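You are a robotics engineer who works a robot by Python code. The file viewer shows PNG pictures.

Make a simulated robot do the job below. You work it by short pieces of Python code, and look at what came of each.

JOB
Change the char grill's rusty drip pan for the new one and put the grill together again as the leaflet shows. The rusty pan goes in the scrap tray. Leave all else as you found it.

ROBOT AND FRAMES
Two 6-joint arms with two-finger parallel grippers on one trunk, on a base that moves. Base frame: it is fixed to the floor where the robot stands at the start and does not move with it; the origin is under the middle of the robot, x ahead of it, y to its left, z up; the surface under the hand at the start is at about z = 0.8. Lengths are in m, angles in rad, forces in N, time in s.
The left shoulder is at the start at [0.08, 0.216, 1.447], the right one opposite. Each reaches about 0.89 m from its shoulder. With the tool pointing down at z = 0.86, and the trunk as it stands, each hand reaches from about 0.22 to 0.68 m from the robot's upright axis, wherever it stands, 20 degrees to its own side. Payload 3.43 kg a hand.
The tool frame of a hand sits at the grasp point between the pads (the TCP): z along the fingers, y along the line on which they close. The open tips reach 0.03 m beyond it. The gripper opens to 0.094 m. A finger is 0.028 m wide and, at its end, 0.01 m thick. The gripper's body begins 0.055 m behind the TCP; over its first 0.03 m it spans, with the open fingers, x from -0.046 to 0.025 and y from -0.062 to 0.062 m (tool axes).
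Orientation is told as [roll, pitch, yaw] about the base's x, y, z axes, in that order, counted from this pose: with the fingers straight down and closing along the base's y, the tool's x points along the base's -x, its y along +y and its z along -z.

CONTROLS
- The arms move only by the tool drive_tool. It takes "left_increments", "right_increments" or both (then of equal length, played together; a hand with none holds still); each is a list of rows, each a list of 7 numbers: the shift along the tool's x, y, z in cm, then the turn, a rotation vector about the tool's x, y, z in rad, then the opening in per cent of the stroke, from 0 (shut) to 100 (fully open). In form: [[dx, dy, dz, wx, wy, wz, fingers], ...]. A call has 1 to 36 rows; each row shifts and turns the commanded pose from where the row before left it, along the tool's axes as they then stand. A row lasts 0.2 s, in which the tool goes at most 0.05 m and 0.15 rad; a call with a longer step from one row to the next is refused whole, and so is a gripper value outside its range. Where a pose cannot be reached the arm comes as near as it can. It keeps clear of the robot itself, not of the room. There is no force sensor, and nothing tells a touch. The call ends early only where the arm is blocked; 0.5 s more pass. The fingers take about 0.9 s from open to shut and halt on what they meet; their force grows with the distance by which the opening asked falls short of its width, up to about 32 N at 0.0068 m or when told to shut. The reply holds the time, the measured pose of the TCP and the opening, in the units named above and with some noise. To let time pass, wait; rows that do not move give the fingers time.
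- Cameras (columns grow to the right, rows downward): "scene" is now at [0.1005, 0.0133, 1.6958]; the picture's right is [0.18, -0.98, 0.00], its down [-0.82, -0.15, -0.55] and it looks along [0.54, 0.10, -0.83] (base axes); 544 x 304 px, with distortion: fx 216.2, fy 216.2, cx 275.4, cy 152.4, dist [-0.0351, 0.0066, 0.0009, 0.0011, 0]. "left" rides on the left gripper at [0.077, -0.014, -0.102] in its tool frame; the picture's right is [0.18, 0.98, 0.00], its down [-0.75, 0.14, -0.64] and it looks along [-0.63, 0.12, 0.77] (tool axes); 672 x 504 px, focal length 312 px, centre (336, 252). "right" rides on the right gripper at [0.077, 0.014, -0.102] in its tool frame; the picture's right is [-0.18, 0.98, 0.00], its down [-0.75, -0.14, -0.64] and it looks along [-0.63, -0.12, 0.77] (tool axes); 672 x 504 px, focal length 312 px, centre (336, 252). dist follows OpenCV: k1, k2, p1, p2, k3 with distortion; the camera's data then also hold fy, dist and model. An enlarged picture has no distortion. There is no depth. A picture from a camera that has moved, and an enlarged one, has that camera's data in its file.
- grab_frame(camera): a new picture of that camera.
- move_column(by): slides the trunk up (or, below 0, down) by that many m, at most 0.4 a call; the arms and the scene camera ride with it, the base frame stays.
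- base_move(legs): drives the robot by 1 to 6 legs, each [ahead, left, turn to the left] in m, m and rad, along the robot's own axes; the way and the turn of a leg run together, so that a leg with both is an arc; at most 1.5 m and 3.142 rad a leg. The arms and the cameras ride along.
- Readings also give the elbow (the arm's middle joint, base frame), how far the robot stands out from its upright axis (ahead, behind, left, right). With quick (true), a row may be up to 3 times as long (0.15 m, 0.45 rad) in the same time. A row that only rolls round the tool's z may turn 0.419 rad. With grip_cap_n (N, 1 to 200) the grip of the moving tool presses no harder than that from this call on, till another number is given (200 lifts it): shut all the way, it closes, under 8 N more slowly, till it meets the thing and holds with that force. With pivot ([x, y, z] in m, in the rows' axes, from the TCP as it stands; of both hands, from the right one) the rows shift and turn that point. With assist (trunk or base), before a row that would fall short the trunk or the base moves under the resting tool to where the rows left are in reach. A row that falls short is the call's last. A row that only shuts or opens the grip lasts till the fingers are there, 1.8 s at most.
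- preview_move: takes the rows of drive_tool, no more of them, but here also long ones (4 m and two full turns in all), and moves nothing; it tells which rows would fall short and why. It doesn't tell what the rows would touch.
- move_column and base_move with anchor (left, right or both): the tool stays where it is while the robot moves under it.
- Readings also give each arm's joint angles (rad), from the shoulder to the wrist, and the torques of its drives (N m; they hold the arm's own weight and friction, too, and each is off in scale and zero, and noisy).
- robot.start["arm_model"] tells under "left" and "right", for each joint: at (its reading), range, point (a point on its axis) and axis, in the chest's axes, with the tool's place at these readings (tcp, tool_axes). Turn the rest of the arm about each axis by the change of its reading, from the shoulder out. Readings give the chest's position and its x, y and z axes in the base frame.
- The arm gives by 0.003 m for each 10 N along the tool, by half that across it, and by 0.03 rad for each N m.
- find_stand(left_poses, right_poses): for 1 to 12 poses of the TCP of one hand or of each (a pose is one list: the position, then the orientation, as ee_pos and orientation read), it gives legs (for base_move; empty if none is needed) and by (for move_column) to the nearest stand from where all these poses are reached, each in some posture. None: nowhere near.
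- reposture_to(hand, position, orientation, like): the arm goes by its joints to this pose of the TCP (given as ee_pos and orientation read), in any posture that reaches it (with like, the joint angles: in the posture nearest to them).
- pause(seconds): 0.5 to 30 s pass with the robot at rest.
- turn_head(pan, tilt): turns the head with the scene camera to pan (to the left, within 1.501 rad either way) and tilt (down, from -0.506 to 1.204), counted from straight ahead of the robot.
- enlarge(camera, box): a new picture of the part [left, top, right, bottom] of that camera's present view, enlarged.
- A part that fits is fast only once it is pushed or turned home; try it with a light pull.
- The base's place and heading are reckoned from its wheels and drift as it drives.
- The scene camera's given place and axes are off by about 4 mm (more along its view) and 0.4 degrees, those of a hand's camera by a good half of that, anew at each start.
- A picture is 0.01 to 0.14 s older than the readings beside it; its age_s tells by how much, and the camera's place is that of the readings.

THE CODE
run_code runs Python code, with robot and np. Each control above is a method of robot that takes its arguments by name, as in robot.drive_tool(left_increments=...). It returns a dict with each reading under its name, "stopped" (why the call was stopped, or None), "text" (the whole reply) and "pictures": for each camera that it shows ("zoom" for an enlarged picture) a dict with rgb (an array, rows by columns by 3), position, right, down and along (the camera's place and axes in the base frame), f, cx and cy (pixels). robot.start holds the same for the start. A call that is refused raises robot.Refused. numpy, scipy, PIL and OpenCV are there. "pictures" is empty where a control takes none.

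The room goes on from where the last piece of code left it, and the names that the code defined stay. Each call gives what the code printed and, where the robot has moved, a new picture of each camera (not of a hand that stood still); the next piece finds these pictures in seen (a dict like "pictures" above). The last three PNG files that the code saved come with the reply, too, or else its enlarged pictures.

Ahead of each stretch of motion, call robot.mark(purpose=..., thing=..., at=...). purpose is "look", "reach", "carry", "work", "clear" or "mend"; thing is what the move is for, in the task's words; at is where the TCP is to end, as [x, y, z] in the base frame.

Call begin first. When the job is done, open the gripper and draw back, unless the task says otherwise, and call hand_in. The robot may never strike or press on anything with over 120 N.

Request:
begin()

```text
The code runs in /workdir/runs/start0.
time_s: 0.0
left_ee_pos: [0.5569, 0.3131, 1.0218]
left_orientation: [-0.001, 0.0, 0.001]
left_width: 0.0939
left_joint angles: [0.201, 0.419, 0.0, 1.576, 0.0, -1.995, -0.201]
left_joint torques: [0.61, 16.27, 2.18, 5.76, -0.11, 0.06, -0.05]
left_elbow: [0.2587, 0.2517, 1.1329]
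right_ee_pos: [0.5982, -0.1029, 1.0013]
right_orientation: [-0.001, -0.001, 0.003]
right_width: 0.094
right_joint angles: [-0.213, 0.531, 0.0, 1.321, 0.0, -1.852, 0.213]
right_joint torques: [0.68, 20.16, 0.83, 5.87, 0.12, -0.05, -0.04]
right_elbow: [0.2884, -0.1696, 1.1549]
trunk travel left (down, up): [-0.778, 0.062]
robot x, y, heading: [0.0018, -0.0011, -0.0]
stands out: [0.645, 0.332, 0.375, 0.307]
chest position: [0.0002, -0.0002, 1.4461]
chest axes: [[1.0, 0.0, -0.0003], [0.0, 1.0, 0.0], [0.0003, 0.0, 1.0]]
head pan, tilt: [0.185, 0.984]
at 0 s; pictures: scene, right, left
```

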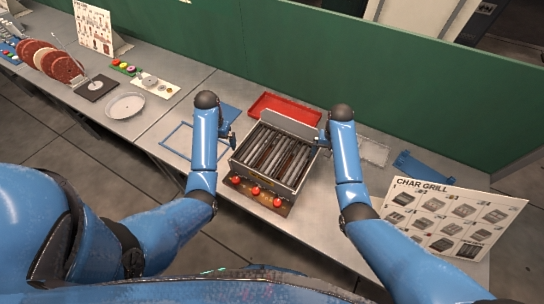

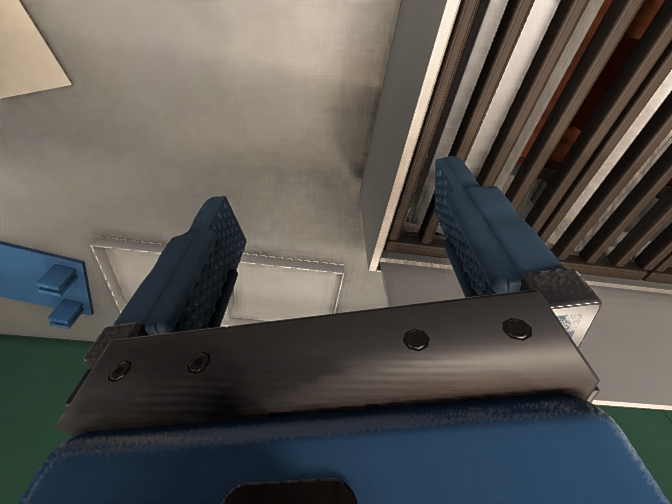

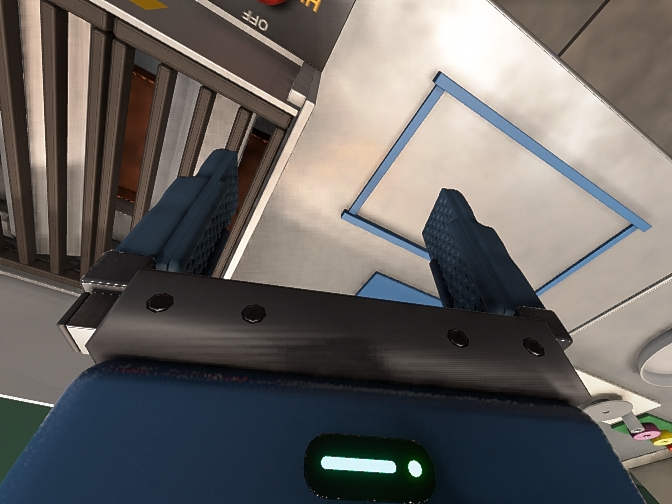

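```python
from PIL import Image
import cv2
print(robot.start.keys())
print({k:v for k,v in robot.start['pictures']['scene'].items() if k!='rgb'})
print(robot.start['arm_model'])
r=robot.enlarge(camera='scene', box=[370,165,535,285])
Image.fromarray(r['pictures']['zoom']['rgb']).save('a.png')
print({k:v for k,v in r['pictures']['zoom'].items() if k!='rgb'}, r['pictures']['zoom']['rgb'].shape)
r=robot.enlarge(camera='scene', box=[200,85,360,225])
Image.fromarray(r['pictures']['zoom']['rgb']).save('b.png')
r=robot.enlarge(camera='scene', box=[330,110,480,200])
Image.fromarray(r['pictures']['zoom']['rgb']).save('c.png')
```

```text
dict_keys(['stopped', 'text', 'time_s', 'left_ee_pos', 'left_orientation', 'left_width', 'left_joint angles', 'left_joint torques', 'left_elbow', 'right_ee_pos', 'right_orientation', 'right_width', 'right_joint angles', 'right_joint torques', 'right_elbow', 'trunk travel left (down, up)', 'robot x, y, heading', 'stands out', 'chest position', 'chest axes', 'head pan, tilt', 'pictures', 'arm_model'])
{'position': array([0.1005, 0.0133, 1.6958]), 'right': array([ 0.1843, -0.9829,  0.    ]), 'down': array([-0.8188, -0.1536, -0.5532]), 'along': array([ 0.5437,  0.102 , -0.8331]), 'f': 216.2, 'cx': 275.4, 'cy': 152.4, 'fy': 216.2, 'dist': array([-0.0351,  0.0066,  0.0009,  0.0011,  0.    ]), 'model': 'radial', 'age_s': 0.04}
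{'left': {'at': [0.20159, 0.41836, 0.0, 1.57586, 0.0, -1.99421, -0.20159], 'range': [[-1.8675, 1.8675], [-1.15192, 2.16421], [0.0, 0.0], [0.03491, 2.56563], [-2.86234, 2.86234], [-2.00713, 2.00713], [-3.00197, 3.00197]], 'point': [[0.0796, 0.2156, 0.1021], [0.0796, 0.2156, 0.0002], [0.1229, 0.2244, -0.0991], [0.2571, 0.2518, -0.3159], [0.3627, 0.2734, -0.3078], [0.5556, 0.3128, -0.219], [0.5556, 0.3128, -0.289]], 'axis': [[-0.0003, 0.0, 1.0], [0.2002, -0.9798, 0.0], [0.0, 0.0, 0.0], [0.2002, -0.9798, 0.0], [-0.8931, -0.1825, -0.4111], [0.2002, -0.9798, 0.0], [-0.0003, -0.0001, 1.0]], 'slides': [False, False, False, False, False, False, False], 'tcp': [0.5557, 0.3128, -0.424], 'tool_axes': [[-1.0, 0.0, -0.0003], [0.0, 1.0, 0.0001], [0.0003, 0.0001, -1.0]]}, 'right': {'at': [-0.21241, 0.53128, 0.0, 1.32087, 0.0, -1.85214, 0.21258], 'range': [[-1.8675, 1.8675], [-1.15192, 2.16421], [0.0, 0.0], [0.03491, 2.56563], [-2.86234, 2.86234], [-2.00713, 2.00713], [-3.00197, 3.00197]], 'point': [[0.0796, -0.2157, 0.1021], [0.0796, -0.2157, 0.0002], [0.1335, -0.2041, -0.0935], [0.2904, -0.1702, -0.2934], [0.3959, -0.1475, -0.3008], [0.5986, -0.1037, -0.2407], [0.5986, -0.1037, -0.3107]], 'axis': [[0.0003, 0.0, -1.0], [0.2109, -0.9775, 0.0], [0.0, 0.0, 0.0], [0.2109, -0.9775, 0.0], [0.939, 0.2026, 0.2779], [0.2109, -0.9775, 0.0001], [0.0003, 0.0, -1.0]], 'slides': [False, False, False, False, False, False, False], 'tcp': [0.5987, -0.1037, -0.4457], 'tool_axes': [[-1.0, 0.0, -0.0003], [0.0, 1.0, 0.0], [0.0003, 0.0, -1.0]]}}
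{'position': array([0.1005, 0.0133, 1.6958]), 'right': array([ 0.1843, -0.9829,  0.    ]), 'down': array([-0.8188, -0.1536, -0.5532]), 'along': array([ 0.5437,  0.102 , -0.8331]), 'f': 531.0, 'cx': -173.5, 'cy': -31.1, 'age_s': 0.04} (307, 544, 3)
at 0 s; pictures: a.png, b.png, c.png
```

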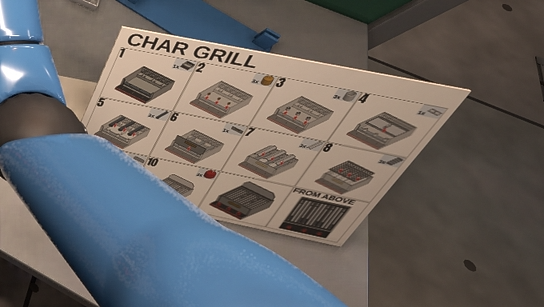

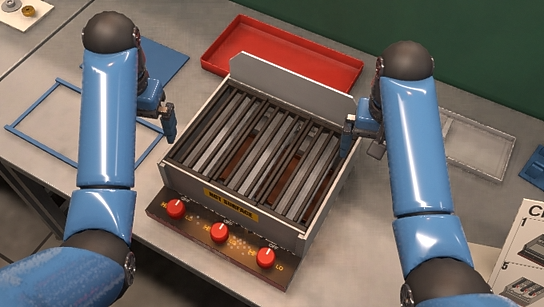

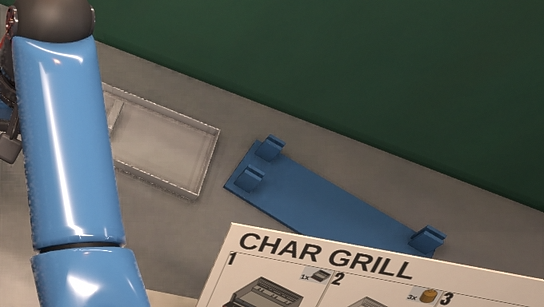

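```python
def zoom(cam, box, name=None, up=1):
    r=robot.enlarge(camera=cam, box=box)
    p=r['pictures']['zoom']
    if name:
        im=Image.fromarray(p['rgb'])
        if up!=1: im=im.resize((int(im.width*up),int(im.height*up)),Image.LANCZOS)
        im.save(name)
    return p
zoom('scene',[385,175,465,220],'a.png',2)
zoom('scene',[445,185,525,230],'b.png',2)
zoom('scene',[420,215,510,266],'c.png',2)
```

```text
at 0 s; pictures: a.png, b.png, c.png
```

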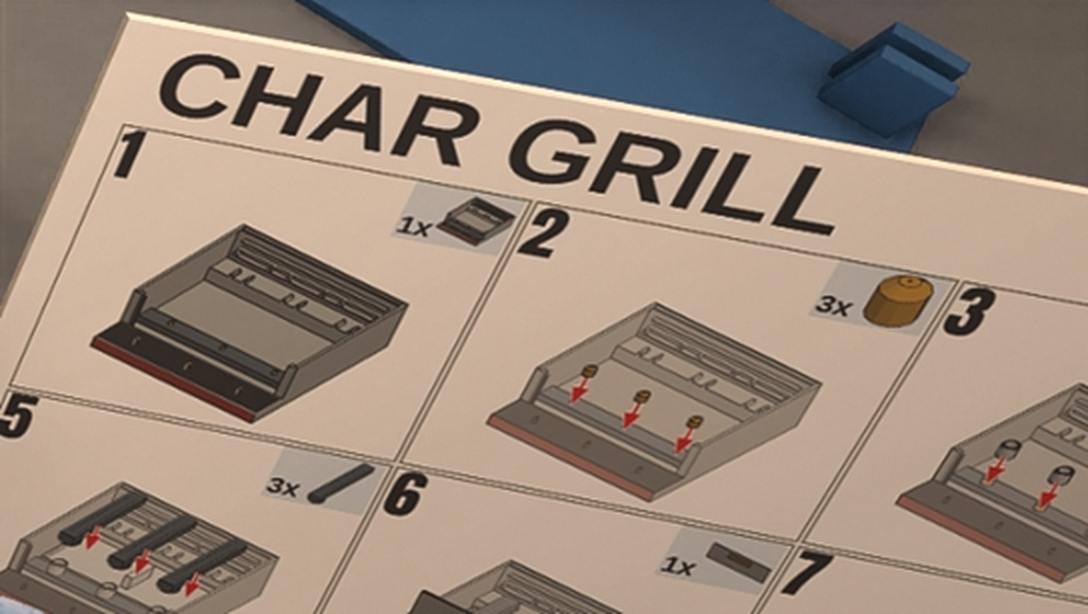

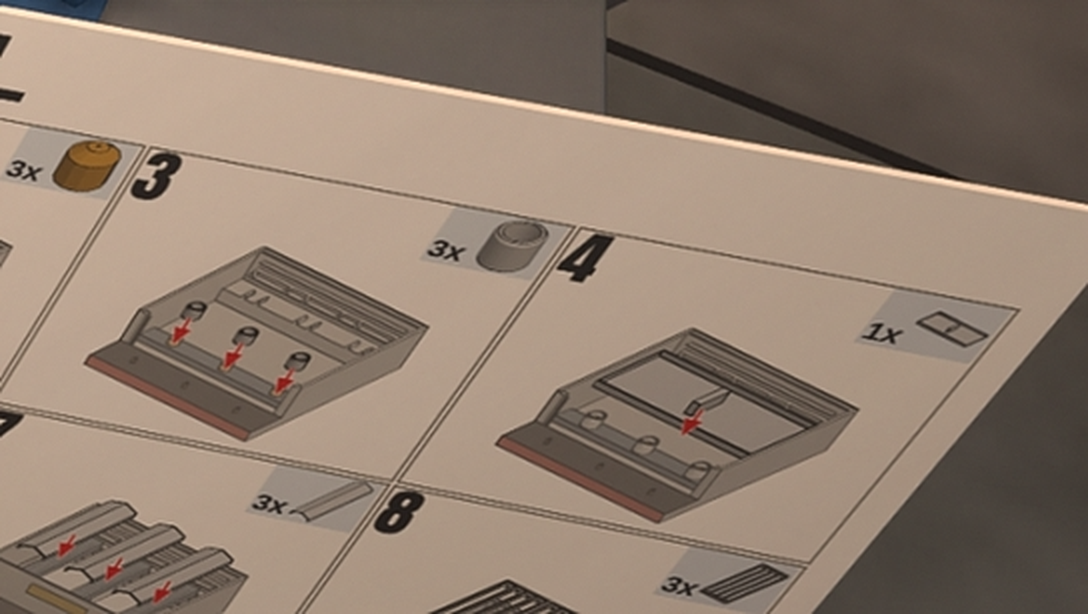

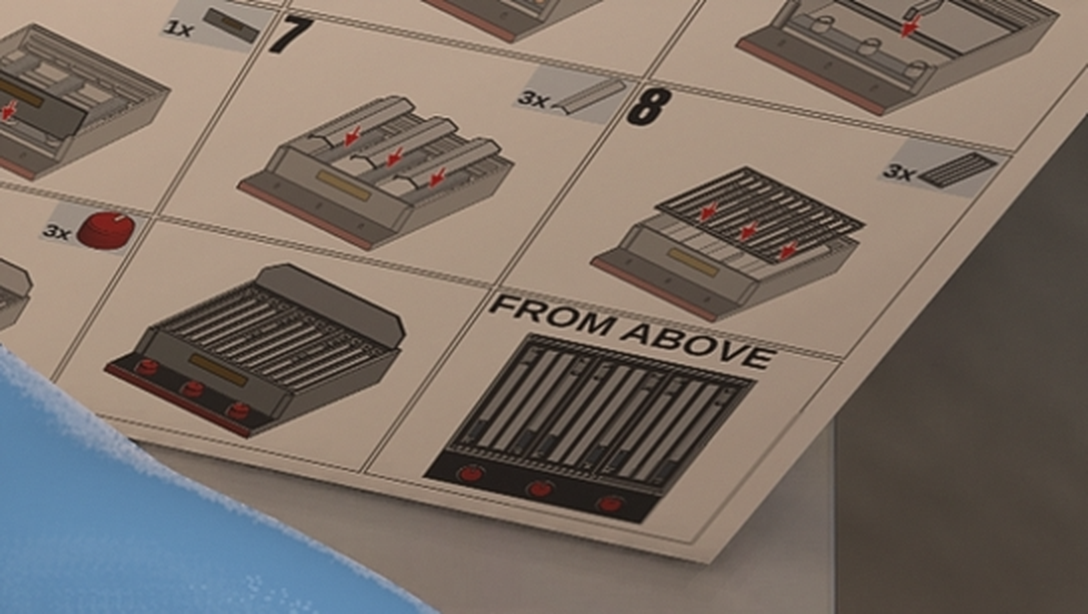

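```python
def tile(cam, box, name, sc=6, W=None):
    """high-res mosaic of undistorted zooms of the scene camera"""
    pass
zoom('scene',[380,195,440,235],'a.png',2)
zoom('scene',[400,200,460,240],'b.png',2)
zoom('scene',[455,228,505,262],'c.png',2)
```

```text
at 0 s; pictures: a.png, b.png, c.png
```

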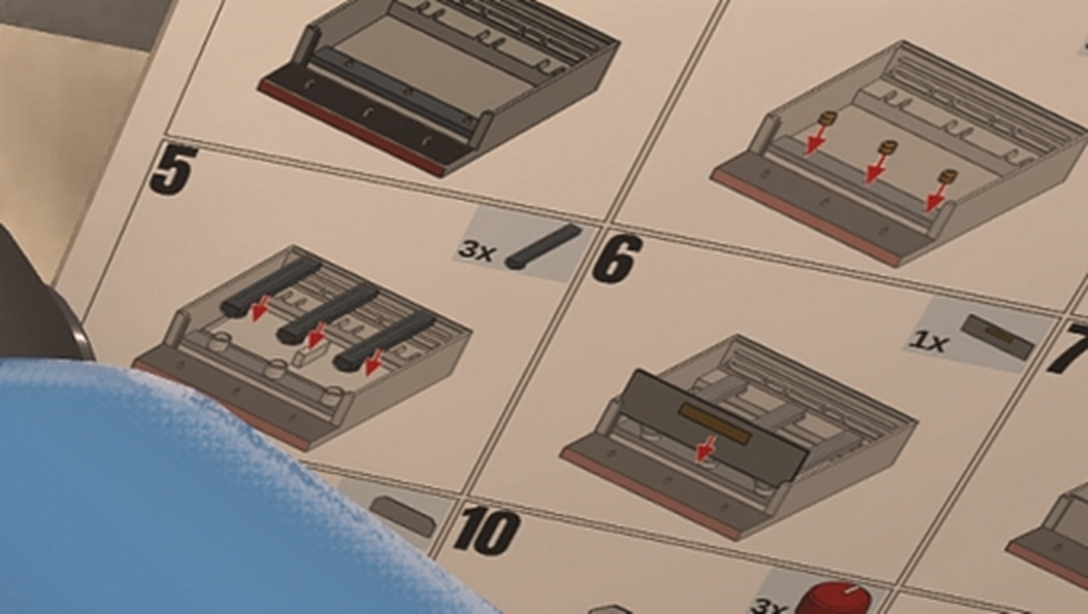

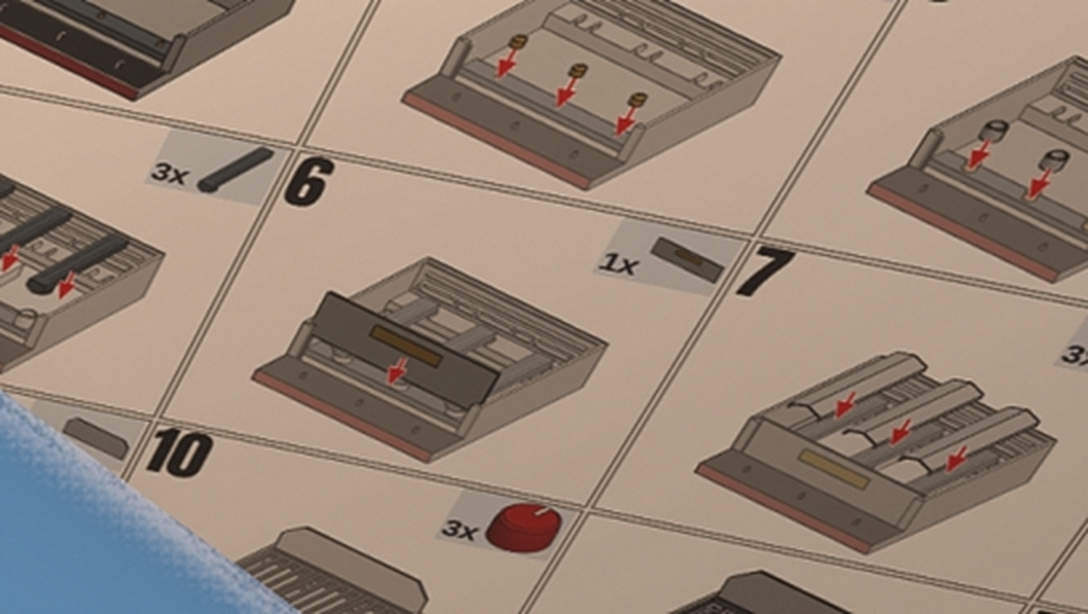

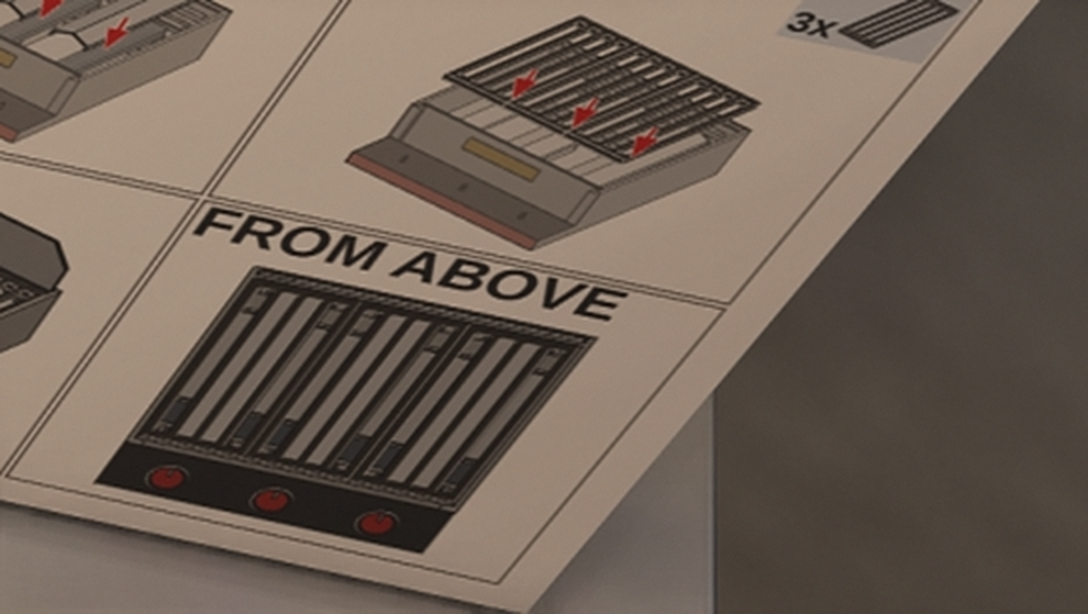

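```python
zoom('scene',[225,110,325,166],'a.png',2)
zoom('scene',[215,160,315,220],'b.png',2)
zoom('scene',[150,90,260,175],'c.png',2)
```

```text
at 0 s; pictures: a.png, b.png, c.png
```

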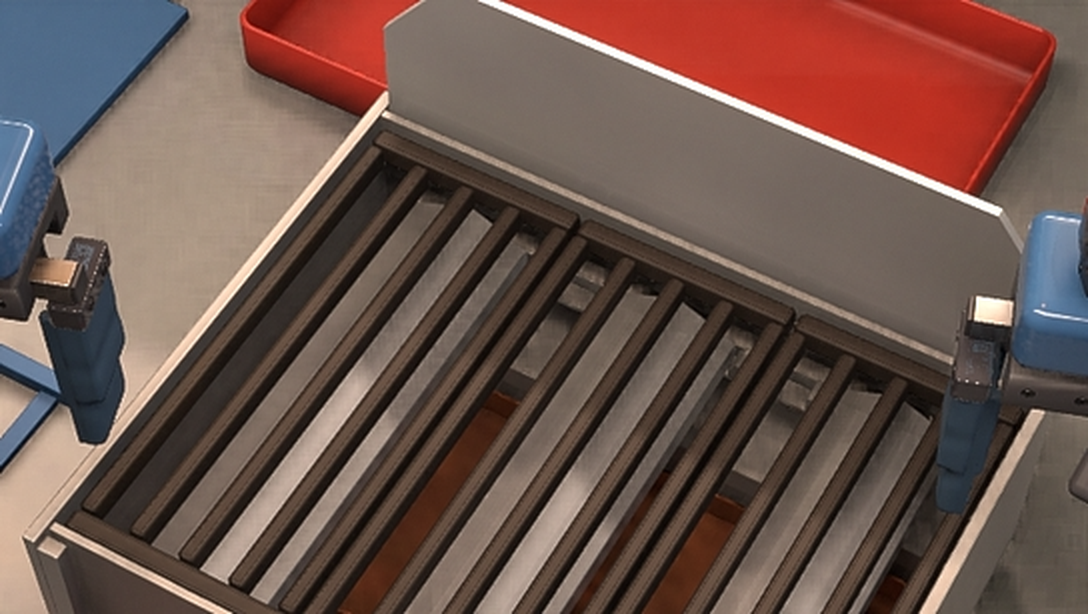

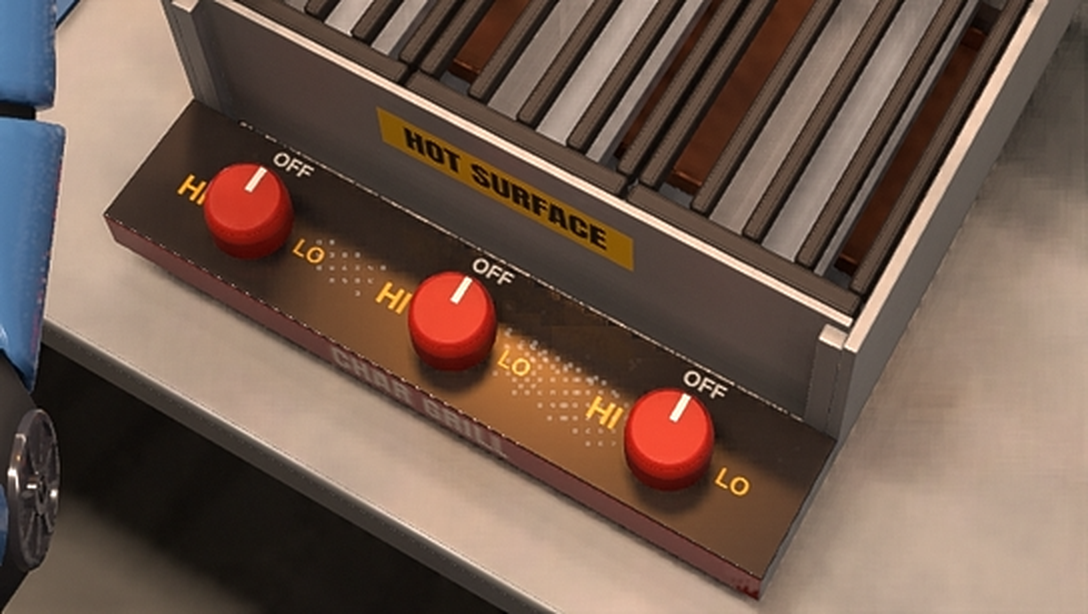

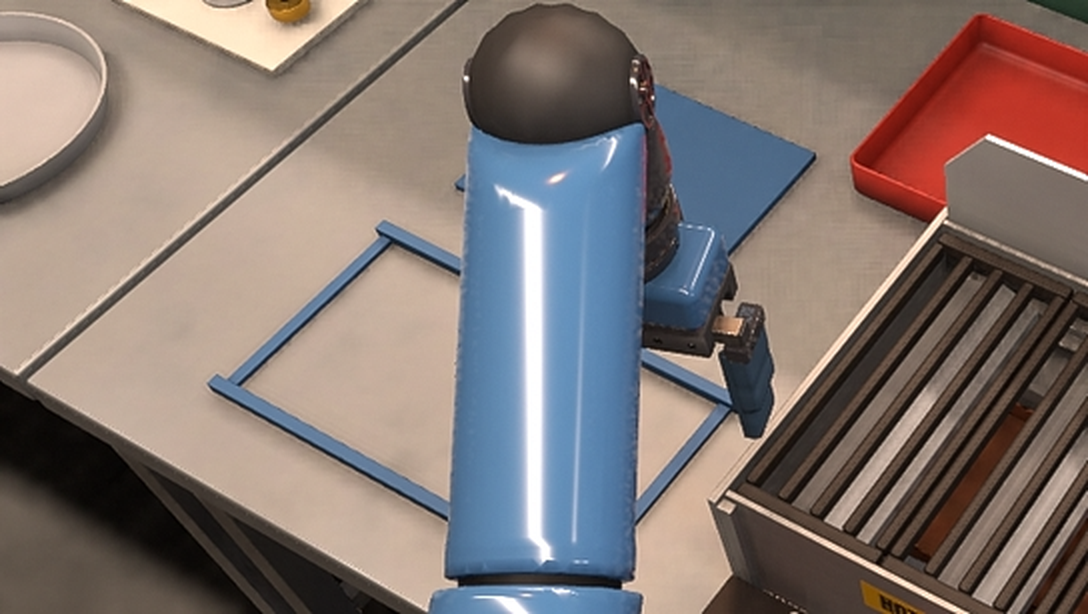

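```python
import numpy as np, cv2, pickle
from scipy.spatial.transform import Rotation as Rot
from PIL import ImageDraw, ImageFont
np.set_printoptions(precision=4, suppress=True, linewidth=160)
def proj(p,X):
    X=np.asarray(X,float); d=X-p['position']
    x=d@p['right']; y=d@p['down']; z=d@p['along']
    z=np.where(z>1e-6,z,1e-6)
    x=x/z; y=y/z
    if 'dist' in p and p['dist'] is not None:
        k1,k2,p1,p2,k3=p['dist']; r2=x*x+y*y; s=1+k1*r2+k2*r2**2+k3*r2**3
        x,y=x*s+2*p1*x*y+p2*(r2+2*x*x), y*s+p1*(r2+2*y*y)+2*p2*x*y
    return np.stack([p['cx']+p['f']*x, p['cy']+p.get('fy',p['f'])*y],-1)
def ray(p,u,v):
    x=(u-p['cx'])/p['f']; y=(v-p['cy'])/p.get('fy',p['f'])
    if 'dist' in p and p['dist'] is not None:
        q=cv2.undistortPoints(np.array([[[x,y]]],float),np.eye(3),np.array(p['dist'],float))[0,0]; x,y=q
    d=p['along']+x*p['right']+y*p['down']
    return d/np.linalg.norm(d)
def hit(p,u,v,z):
    d=ray(p,u,v); return p['position']+d*(z-p['position'][2])/d[2]
def tri(obs):
    A=np.zeros((3,3)); b=np.zeros(3)
    for p,u,v in obs:
        d=ray(p,u,v); M=np.eye(3)-np.outer(d,d); A+=M; b+=M@p['position']
    X=np.linalg.solve(A,b)
    err=[np.linalg.norm(np.cross(X-p['position'],ray(p,u,v))) for p,u,v in obs]
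    return X,np.array(err)
def mosaic(cam, box, sc=5):
    """virtual undistorted camera, sc times the resolution, stitched from enlarged pictures"""
    l,t,r,b=box
    full=robot.grab_frame(camera=cam)['pictures'][cam]
    H0,W0=full['rgb'].shape[:2]
    f=full['f']*sc
    v={k:full[k] for k in ('position','right','down','along')}
    v.update(f=f,cx=(full['cx']-l)*sc,cy=(full['cy']-t)*sc)
    W=int((r-l)*sc); H=int((b-t)*sc)
    acc=np.zeros((H,W,3)); wt=np.zeros((H,W))
    tw=W0/sc; th=H0/sc
    nx=max(1,int(np.ceil((r-l-tw)/(tw*0.8)))+1); ny=max(1,int(np.ceil((b-t-th)/(th*0.8)))+1)
    for x0 in np.linspace(l,max(l,r-tw),nx):
        for y0 in np.linspace(t,max(t,b-th),ny):
            x0=min(x0,W0-tw); y0=min(y0,H0-th)
            z=robot.enlarge(camera=cam,box=[int(x0),int(y0),int(min(W0,x0+tw+1)),int(min(H0,y0+th+1))])['pictures']['zoom']
            s=f/z['f']
            M=np.array([[s,0,v['cx']-s*z['cx']],[0,s,v['cy']-s*z['cy']]])
            h,w=z['rgb'].shape[:2]
            ww=np.minimum.outer(np.minimum(np.arange(h),np.arange(h)[::-1]),np.minimum(np.arange(w),np.arange(w)[::-1])).astype(np.float32)+0.01
            a=cv2.warpAffine(z['rgb'].astype(np.float32),M,(W,H),flags=cv2.INTER_CUBIC,borderMode=cv2.BORDER_REPLICATE); m=cv2.warpAffine(ww,M,(W,H))
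            acc+=a*m[...,None]; wt+=m
    v['rgb']=np.clip(acc/np.maximum(wt,1e-6)[...,None],0,255).astype(np.uint8)
    return v
def save(p,name,gamma=1.0,up=1):
    a=p['rgb'] if isinstance(p,dict) else p
    if gamma!=1: a=(255*(a/255.)**gamma).astype(np.uint8)
    im=Image.fromarray(a)
    if up!=1: im=im.resize((int(im.width*up),int(im.height*up)),Image.LANCZOS)
    im.save(name)
S0=mosaic('scene',[140,70,460,230],5)
save(S0,'a.png',0.8)
print(S0['rgb'].shape)
L0=robot.start['pictures']['left']; R0=robot.start['pictures']['right']
print({k:v for k,v in L0.items() if k!='rgb'})
L0m=mosaic('left',[0,0,672,400],2); R0m=mosaic('right',[0,0,672,440],2)
save(L0m,'b.png',0.8); save(R0m,'c.png',0.8)
```

```text
(800, 1600, 3)
{'position': array([0.4804, 0.299 , 1.1247]), 'right': array([-0.1841,  0.9829,  0.0003]), 'down': array([0.7543, 0.1411, 0.6411]), 'along': array([ 0.6301,  0.1183, -0.7675]), 'f': 312.1, 'cx': 336.0, 'cy': 252.0, 'age_s': 0.026}
at 0 s; pictures: a.png, b.png, c.png
```

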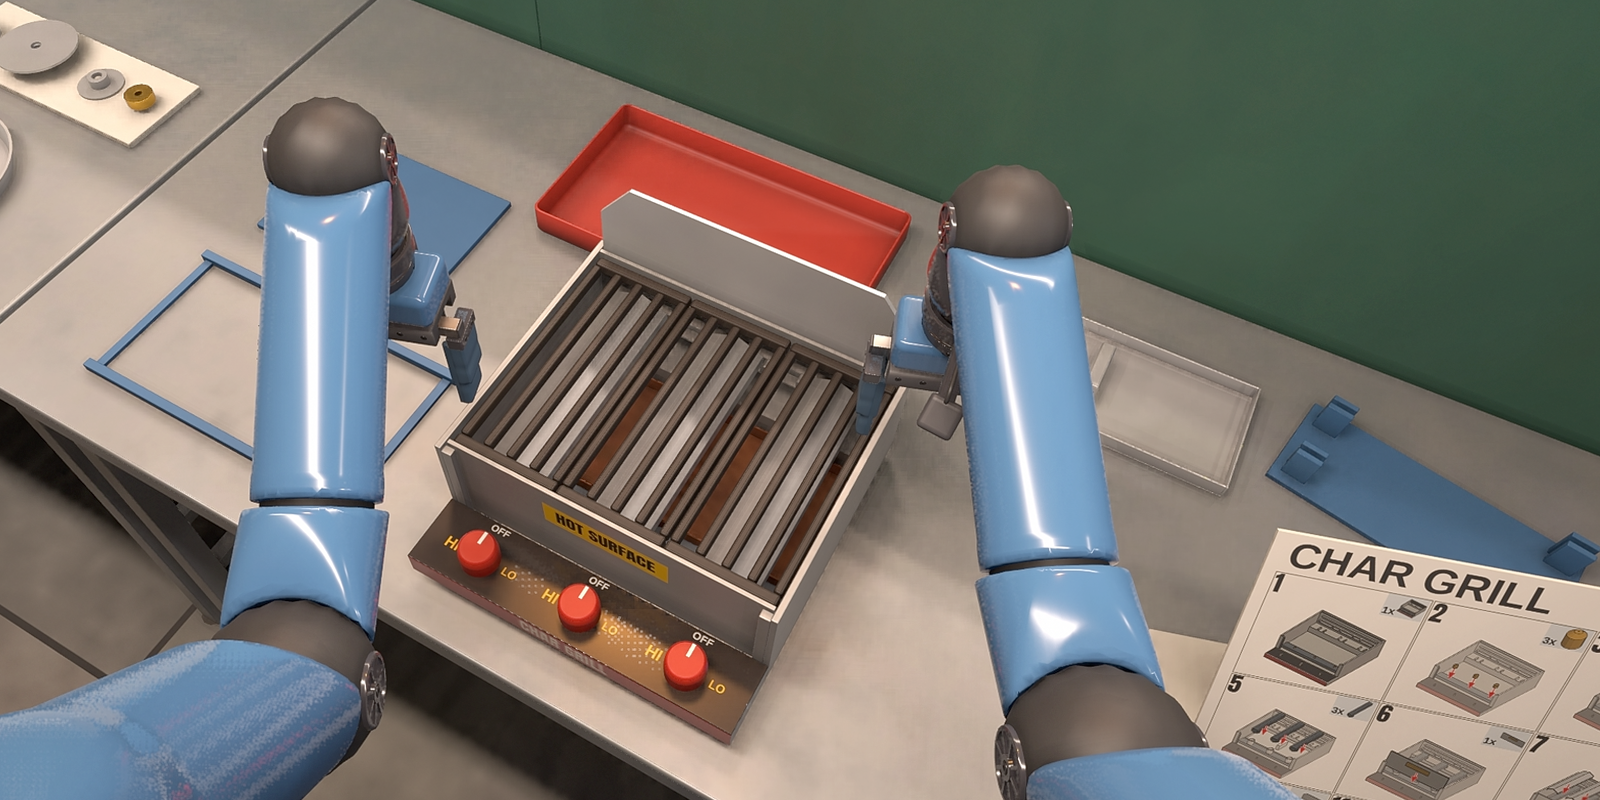

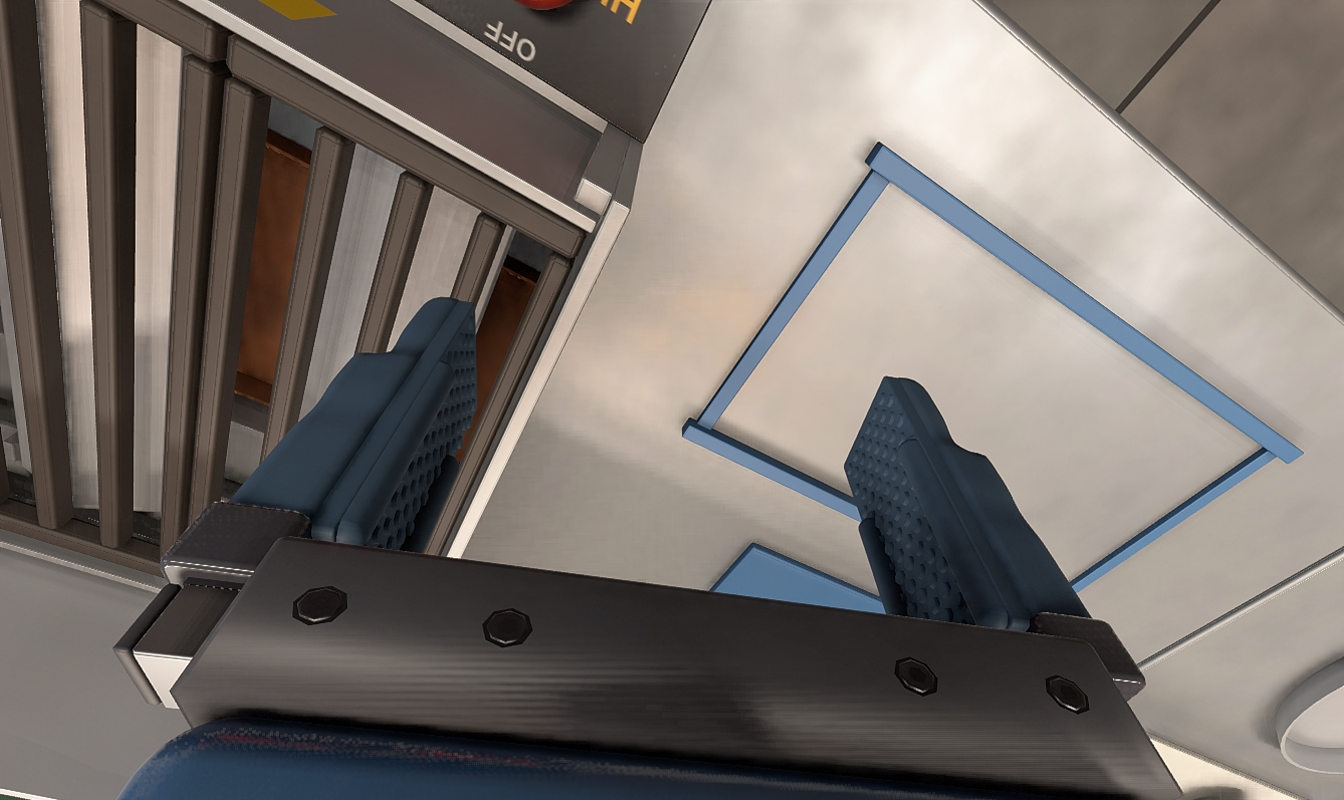

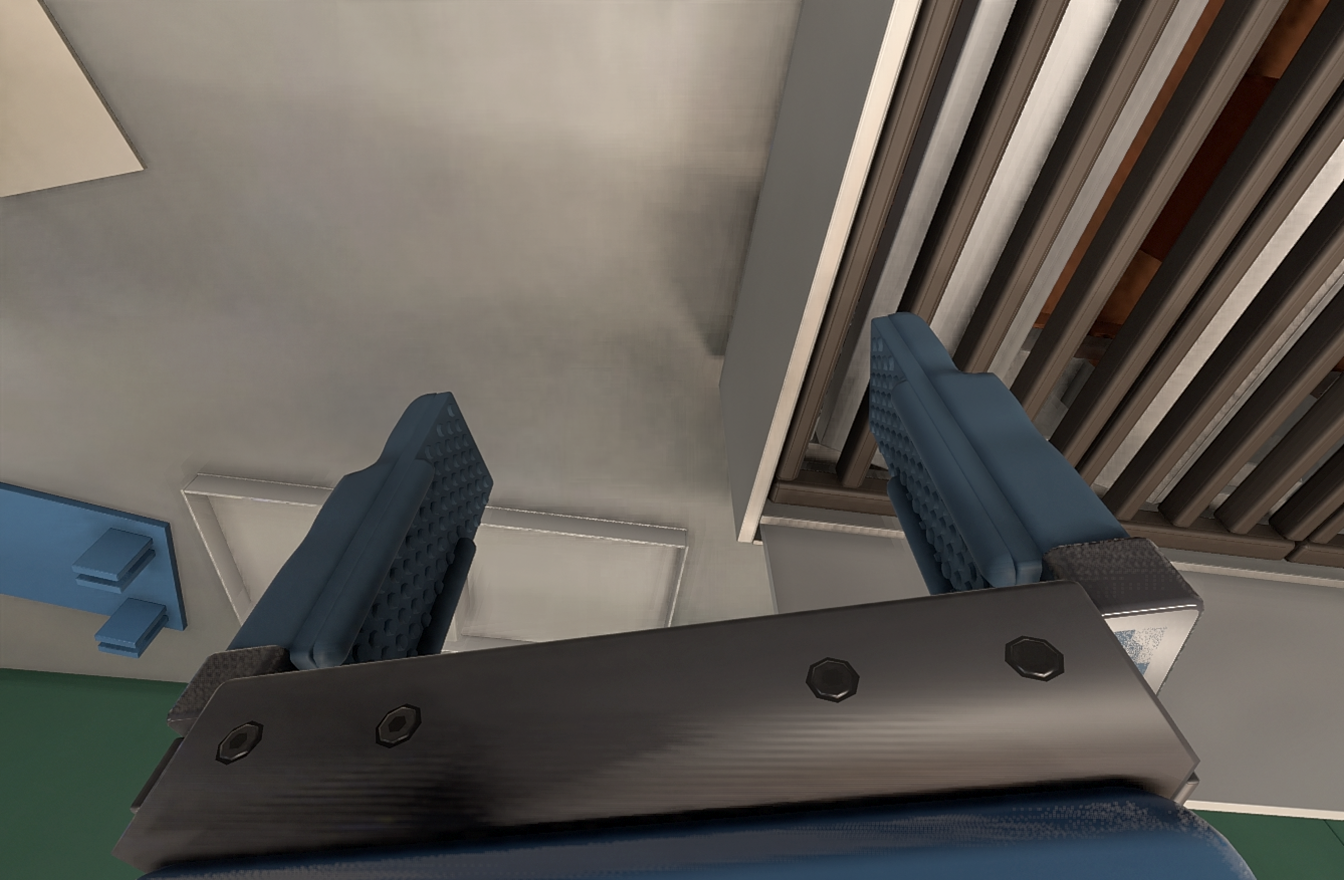

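```python
for n,o in {
 'frame near-left':[(S0,84,363),(L0m,1302,453)],
 'grill FL top':[(S0,437,447),(L0m,628,208)],
 'panel rear-left':[(S0,451,498),(L0m,643,142)],
 'pan near-right':[(S0,1227,491),(R0m,183,490)],
 'stand near-left':[(S0,1267,473),(R0m,170,523)],
 'stand far-left':[(S0,1315,404),(R0m,186,627)],
 'mat':[(S0,1148,628),(R0m,144,168)],
 }.items(): print(n,*tri(o))
def ortho(p,z,org,yaw,xr,yr,res=0.0005,grid=0.05,gamma=0.8,lab=True):
    """top view; local frame (u ahead, v left) at org, yaw. picture up=+u, picture left=+v"""
    us=np.arange(xr[1],xr[0],-res); vs=np.arange(yr[1],yr[0],-res)
    U,V=np.meshgrid(us,vs,indexing='ij')
    c,s=np.cos(yaw),np.sin(yaw)
    X=np.stack([org[0]+c*U-s*V,org[1]+s*U+c*V,np.full_like(U,z)],-1)
    uv=proj(p,X).astype(np.float32)
    a=cv2.remap(p['rgb'],uv[...,0],uv[...,1],cv2.INTER_CUBIC)
    a=(255*(a/255.)**gamma).astype(np.uint8)
    im=Image.fromarray(a); d=ImageDraw.Draw(im,'RGBA')
    if grid:
        for u in np.arange(np.ceil(xr[0]/grid)*grid,xr[1],grid):
            r=(xr[1]-u)/res; d.line([(0,r),(im.width,r)],fill=(0,255,0,90)); d.text((2,r+1),'%.3f'%u,fill=(255,255,0,255))
        for v in np.arange(np.ceil(yr[0]/grid)*grid,yr[1],grid):
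            r=(yr[1]-v)/res; d.line([(r,0),(r,im.height)],fill=(0,255,0,90)); d.text((r+2,2),'%.3f'%v,fill=(255,255,0,255))
    return im
ortho(S0,0.8,(0,0),0,(0.2,1.1),(-0.75,0.8),res=0.001,grid=0.1).save('a.png')
```

```text
frame near-left [0.6299 0.7285 0.8043] [0.0001 0.0001]
grill FL top [0.5313 0.2967 0.9286] [0.0016 0.0016]
panel rear-left [0.5281 0.298  0.8464] [0.0019 0.0019]
pan near-right [ 0.6805 -0.3948  0.829 ] [0.0058 0.0058]
stand near-left [ 0.7146 -0.4399  0.8138] [0.0031 0.0031]
stand far-left [ 0.8008 -0.4916  0.8189] [0.003 0.003]
mat [ 0.5409 -0.3284  0.7956] [0.0014 0.0014]
at 0 s; pictures: a.png
```

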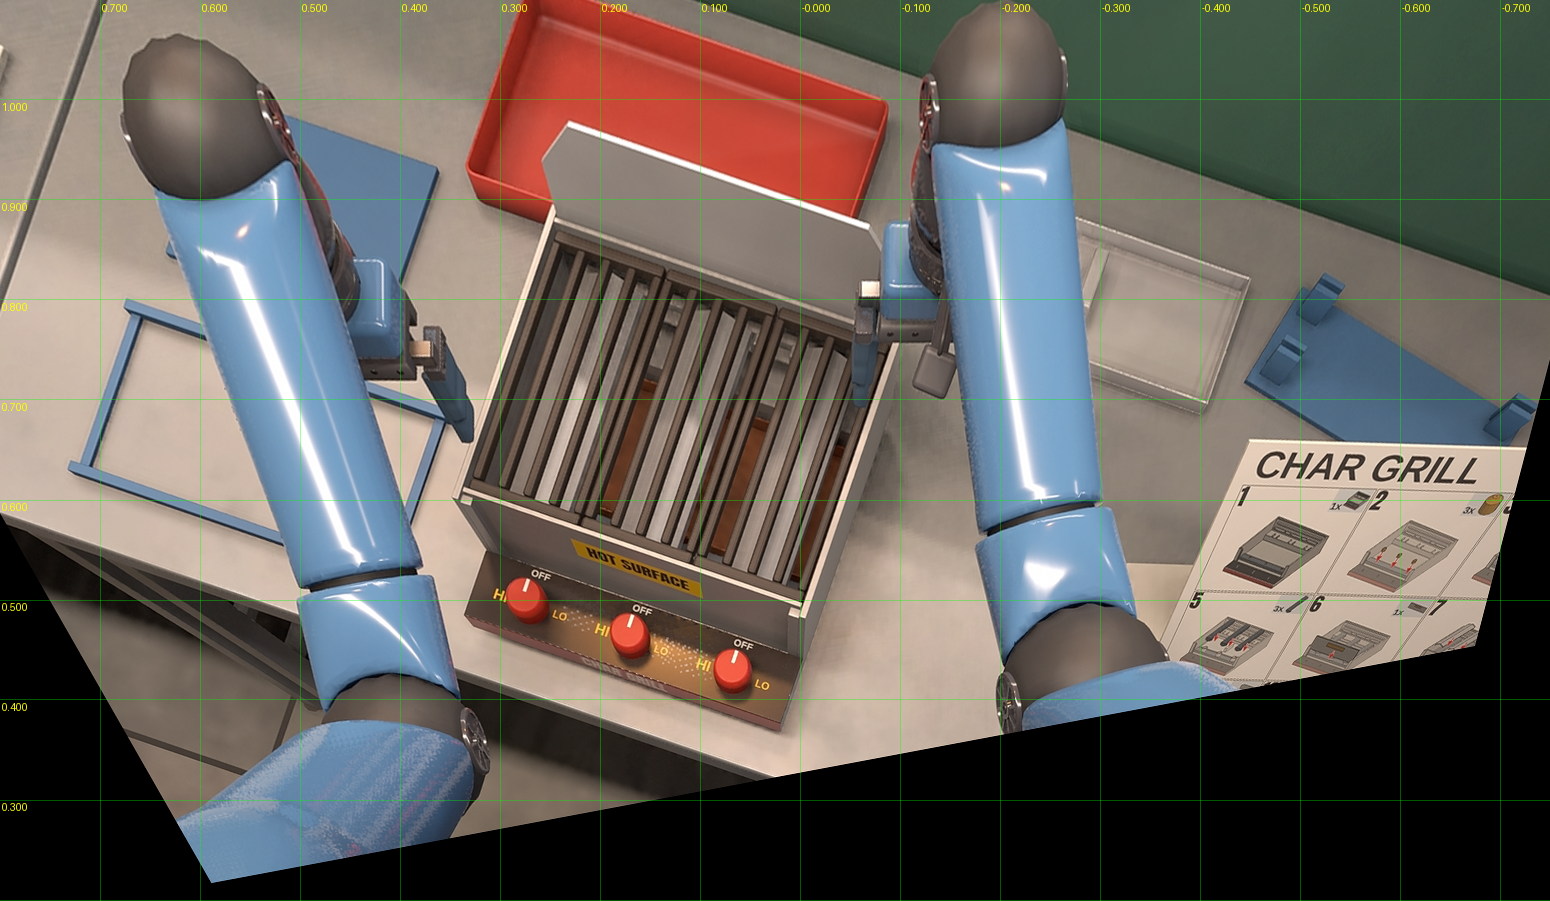

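```python
a=hit(S0,437,447,0.928); b=hit(S0,777,621,0.928); c=hit(S0,602,240,0.928); d=hit(R0m,738,541,0.928)
print(a,b,c,d,np.linalg.norm(a-b),np.linalg.norm(a-c), np.arctan2(*(a-b)[[1,0]])-np.pi/2, np.arctan2(*(c-a)[[1,0]]), np.arctan2(*(d-b)[[1,0]]))
GO=(a+b)[:2]/2; GY=-0.33
for p,n in ((S0,'a'),(L0m,'b'),(R0m,'c')):
    ortho(p,0.928,GO,GY,(-0.05,0.32),(-0.22,0.22),res=0.0004,grid=0.05,gamma=0.7).save(n+'.png')
```

```text
[0.5302 0.2977 0.928 ] [ 0.4292 -0.0019  0.928 ] [0.7819 0.2139 0.928 ] [ 0.689  -0.0941  0.928 ] 0.3161977523578061 0.2652573600275323 -0.32512784019733454 -0.32163942818572283 -0.3411005945000593
at 0 s; pictures: a.png, b.png, c.png
```

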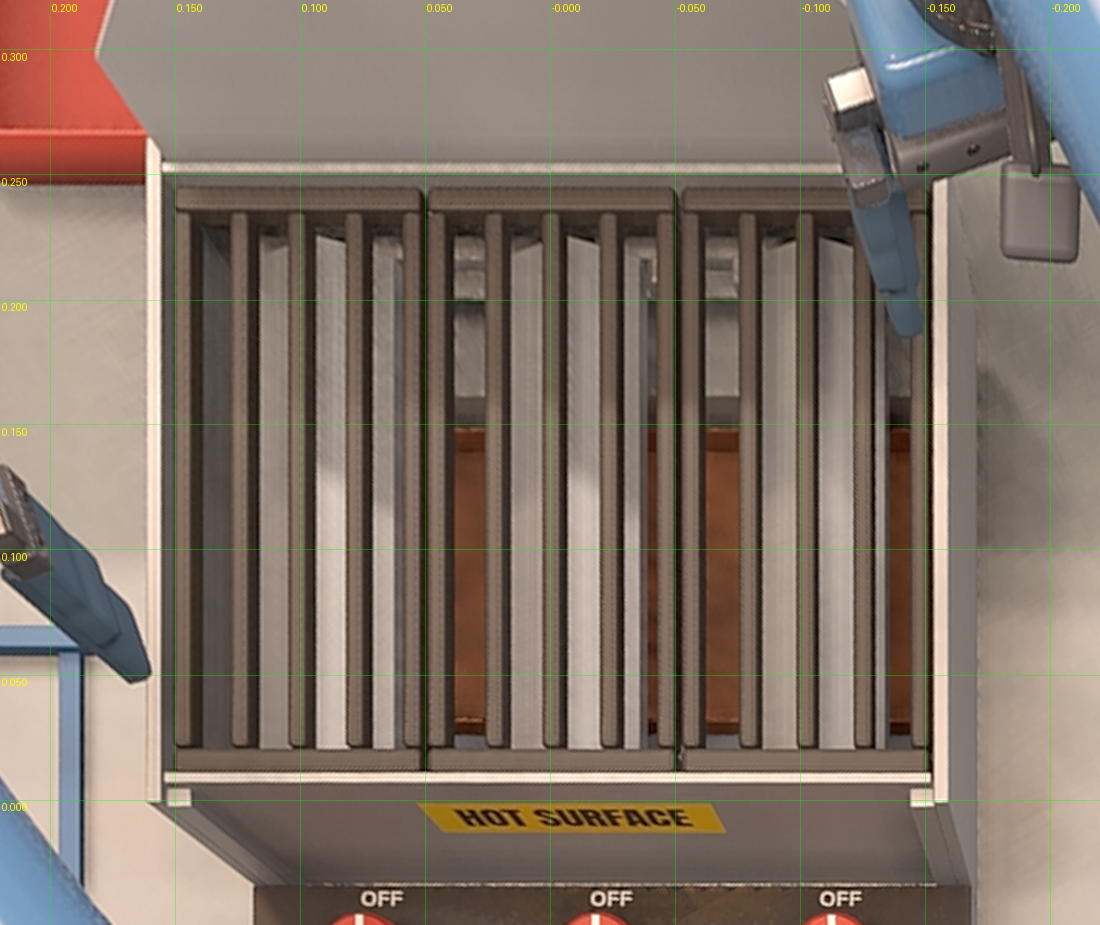

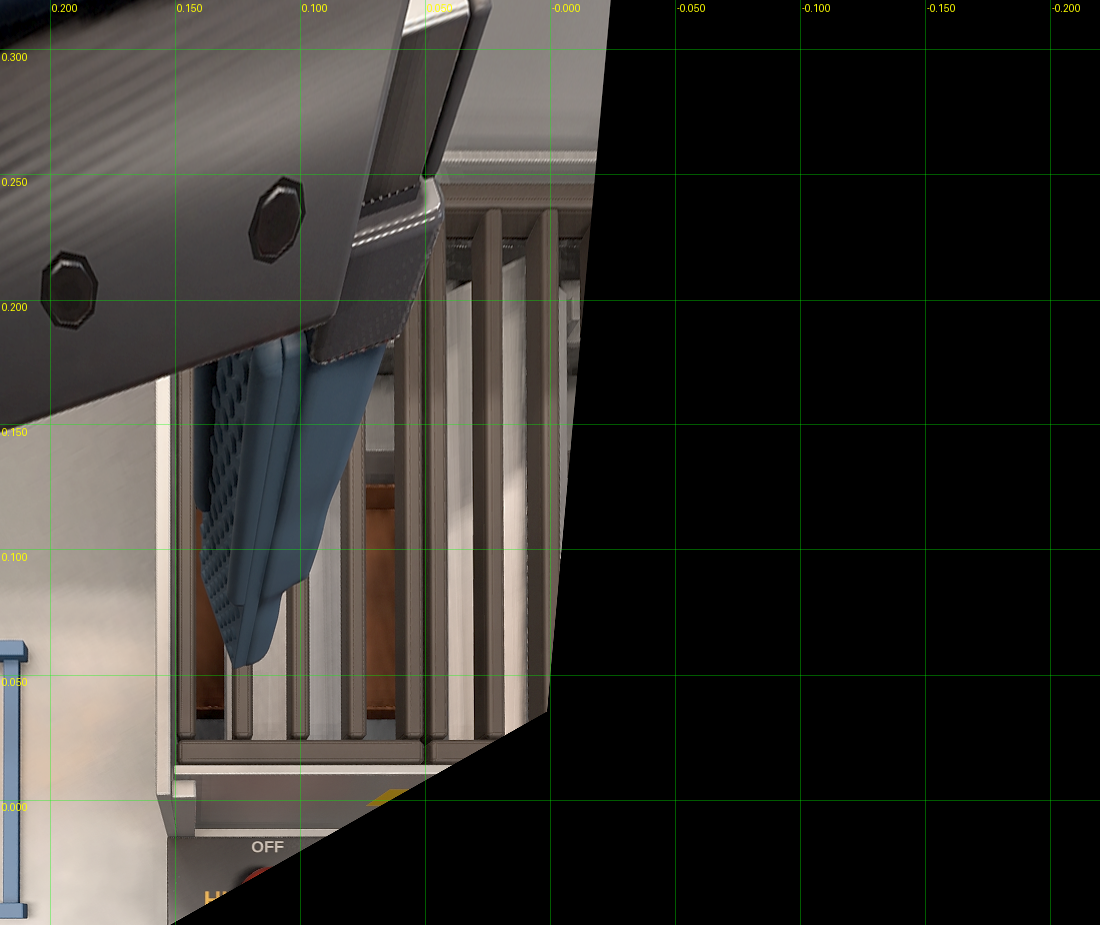

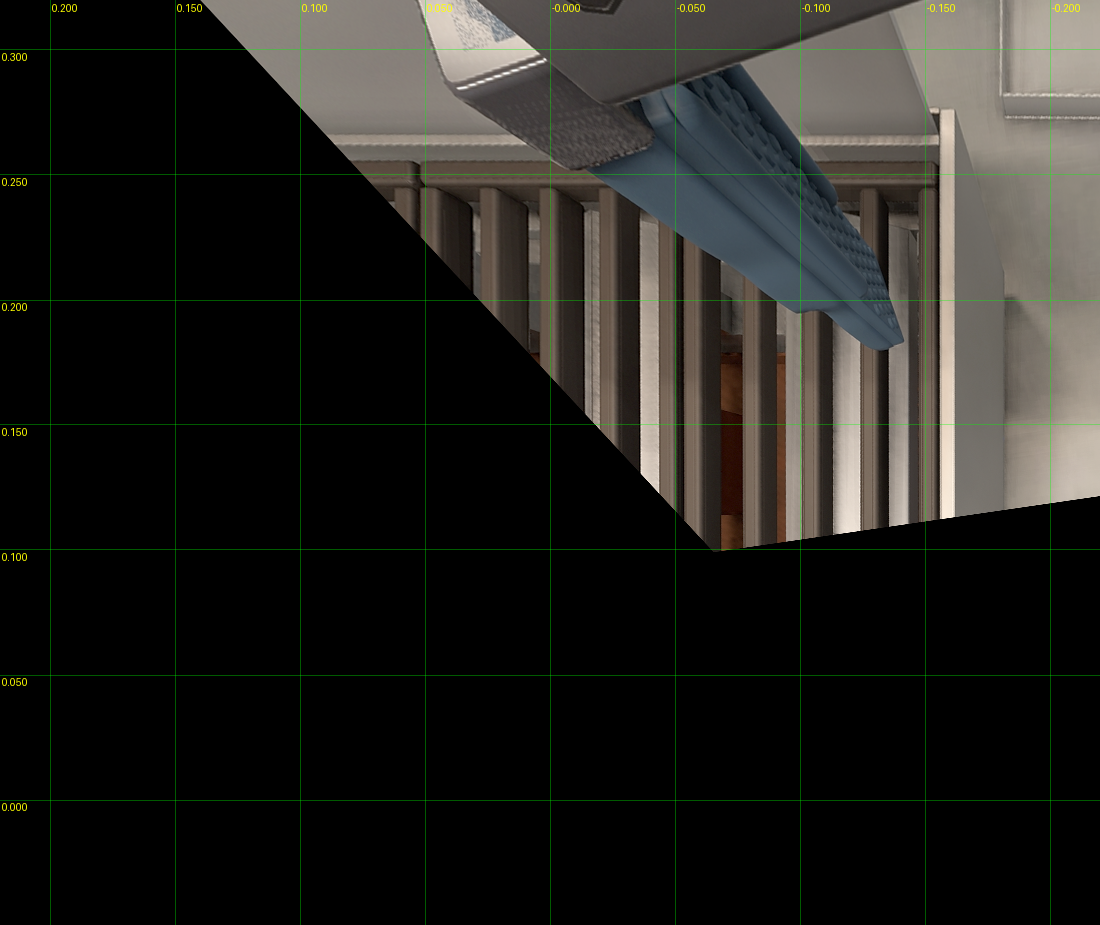

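```python
from scipy.optimize import least_squares
AM=robot.start['arm_model']
def fk(hand,q,full=False):
    m=AM[hand]; R=np.eye(3); t=np.zeros(3); pts=[]
    for i in range(7):
        ax=np.array(m['axis'][i],float); p=np.array(m['point'][i])
        pts.append(R@p+t)
        if np.linalg.norm(ax)<0.5: continue
        ax/=np.linalg.norm(ax)
        Ri=Rot.from_rotvec(ax*(q[i]-m['at'][i])).as_matrix()
        t=R@(p-Ri@p)+t; R=R@Ri
    T=R@np.array(m['tool_axes']).T; P=R@np.array(m['tcp'])+t
    return (P,T,np.array(pts)) if full else (P,T)
R00=np.diag([-1.,1,-1])
def ori2R(o): return Rot.from_euler('xyz',o).as_matrix()@R00
def R2ori(R): return Rot.from_matrix(R@R00.T).as_euler('xyz')
IDX=[0,1,3,4,5,6]
def ik(hand,P,R,q0=None):
    """P,R in chest axes"""
    m=AM[hand]; q0=np.array(m['at'] if q0 is None else q0,float); rg=np.array(m['range'])[IDX]
    def f(x):
        q=np.zeros(7); q[IDX]=x; p,r=fk(hand,q)
        return np.r_[p-P,0.3*Rot.from_matrix(r@R.T).as_rotvec()]
    s=least_squares(f,np.clip(q0[IDX],rg[:,0]+1e-4,rg[:,1]-1e-4),bounds=(rg[:,0],rg[:,1]),xtol=1e-6,ftol=1e-6,max_nfev=60)
    q=np.zeros(7); q[IDX]=s.x
    return q,np.linalg.norm(s.fun)
# planar reach table (tool down)
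for pitch in (0,-0.3):
  print('pitch',pitch)
  for dz in (-0.70,-0.65,-0.6,-0.55,-0.5,-0.45,-0.42,-0.39,-0.36,-0.33):
    ok=[r for r in np.arange(0.1,0.85,0.02) if ik('left',np.array([0.0796+r,0.2156,dz]),ori2R([0,pitch,0]))[1]<5e-4]
    print(dz,np.round(ok,2) if len(ok)<3 else (round(min(ok),2),round(max(ok),2),len(ok)))
ortho(S0,0.8,GO,GY,(-0.2,0.6),(-0.85,0.7),res=0.001,grid=0.1).save('a.png')
```

```text
pitch 0
-0.7 (np.float64(0.1), np.float64(0.46), 19)
-0.65 (np.float64(0.1), np.float64(0.52), 22)
-0.6 (np.float64(0.1), np.float64(0.54), 23)
-0.55 (np.float64(0.1), np.float64(0.58), 25)
-0.5 (np.float64(0.1), np.float64(0.6), 26)
-0.45 (np.float64(0.12), np.float64(0.62), 15)
-0.42 (np.float64(0.5), np.float64(0.64), 8)
-0.39 (np.float64(0.54), np.float64(0.64), 6)
-0.36 (np.float64(0.58), np.float64(0.66), 5)
-0.33 (np.float64(0.6), np.float64(0.66), 4)
pitch -0.3
-0.7 (np.float64(0.1), np.float64(0.52), 22)
-0.65 (np.float64(0.1), np.float64(0.56), 24)
-0.6 (np.float64(0.1), np.float64(0.6), 26)
-0.55 (np.float64(0.1), np.float64(0.64), 28)
-0.5 (np.float64(0.1), np.float64(0.66), 29)
-0.45 (np.float64(0.16), np.float64(0.68), 27)
-0.42 (np.float64(0.22), np.float64(0.7), 25)
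-0.39 (np.float64(0.26), np.float64(0.7), 23)
-0.36 (np.float64(0.42), np.float64(0.72), 16)
-0.33 (np.float64(0.5), np.float64(0.72), 12)
at 0 s; pictures: a.png
```

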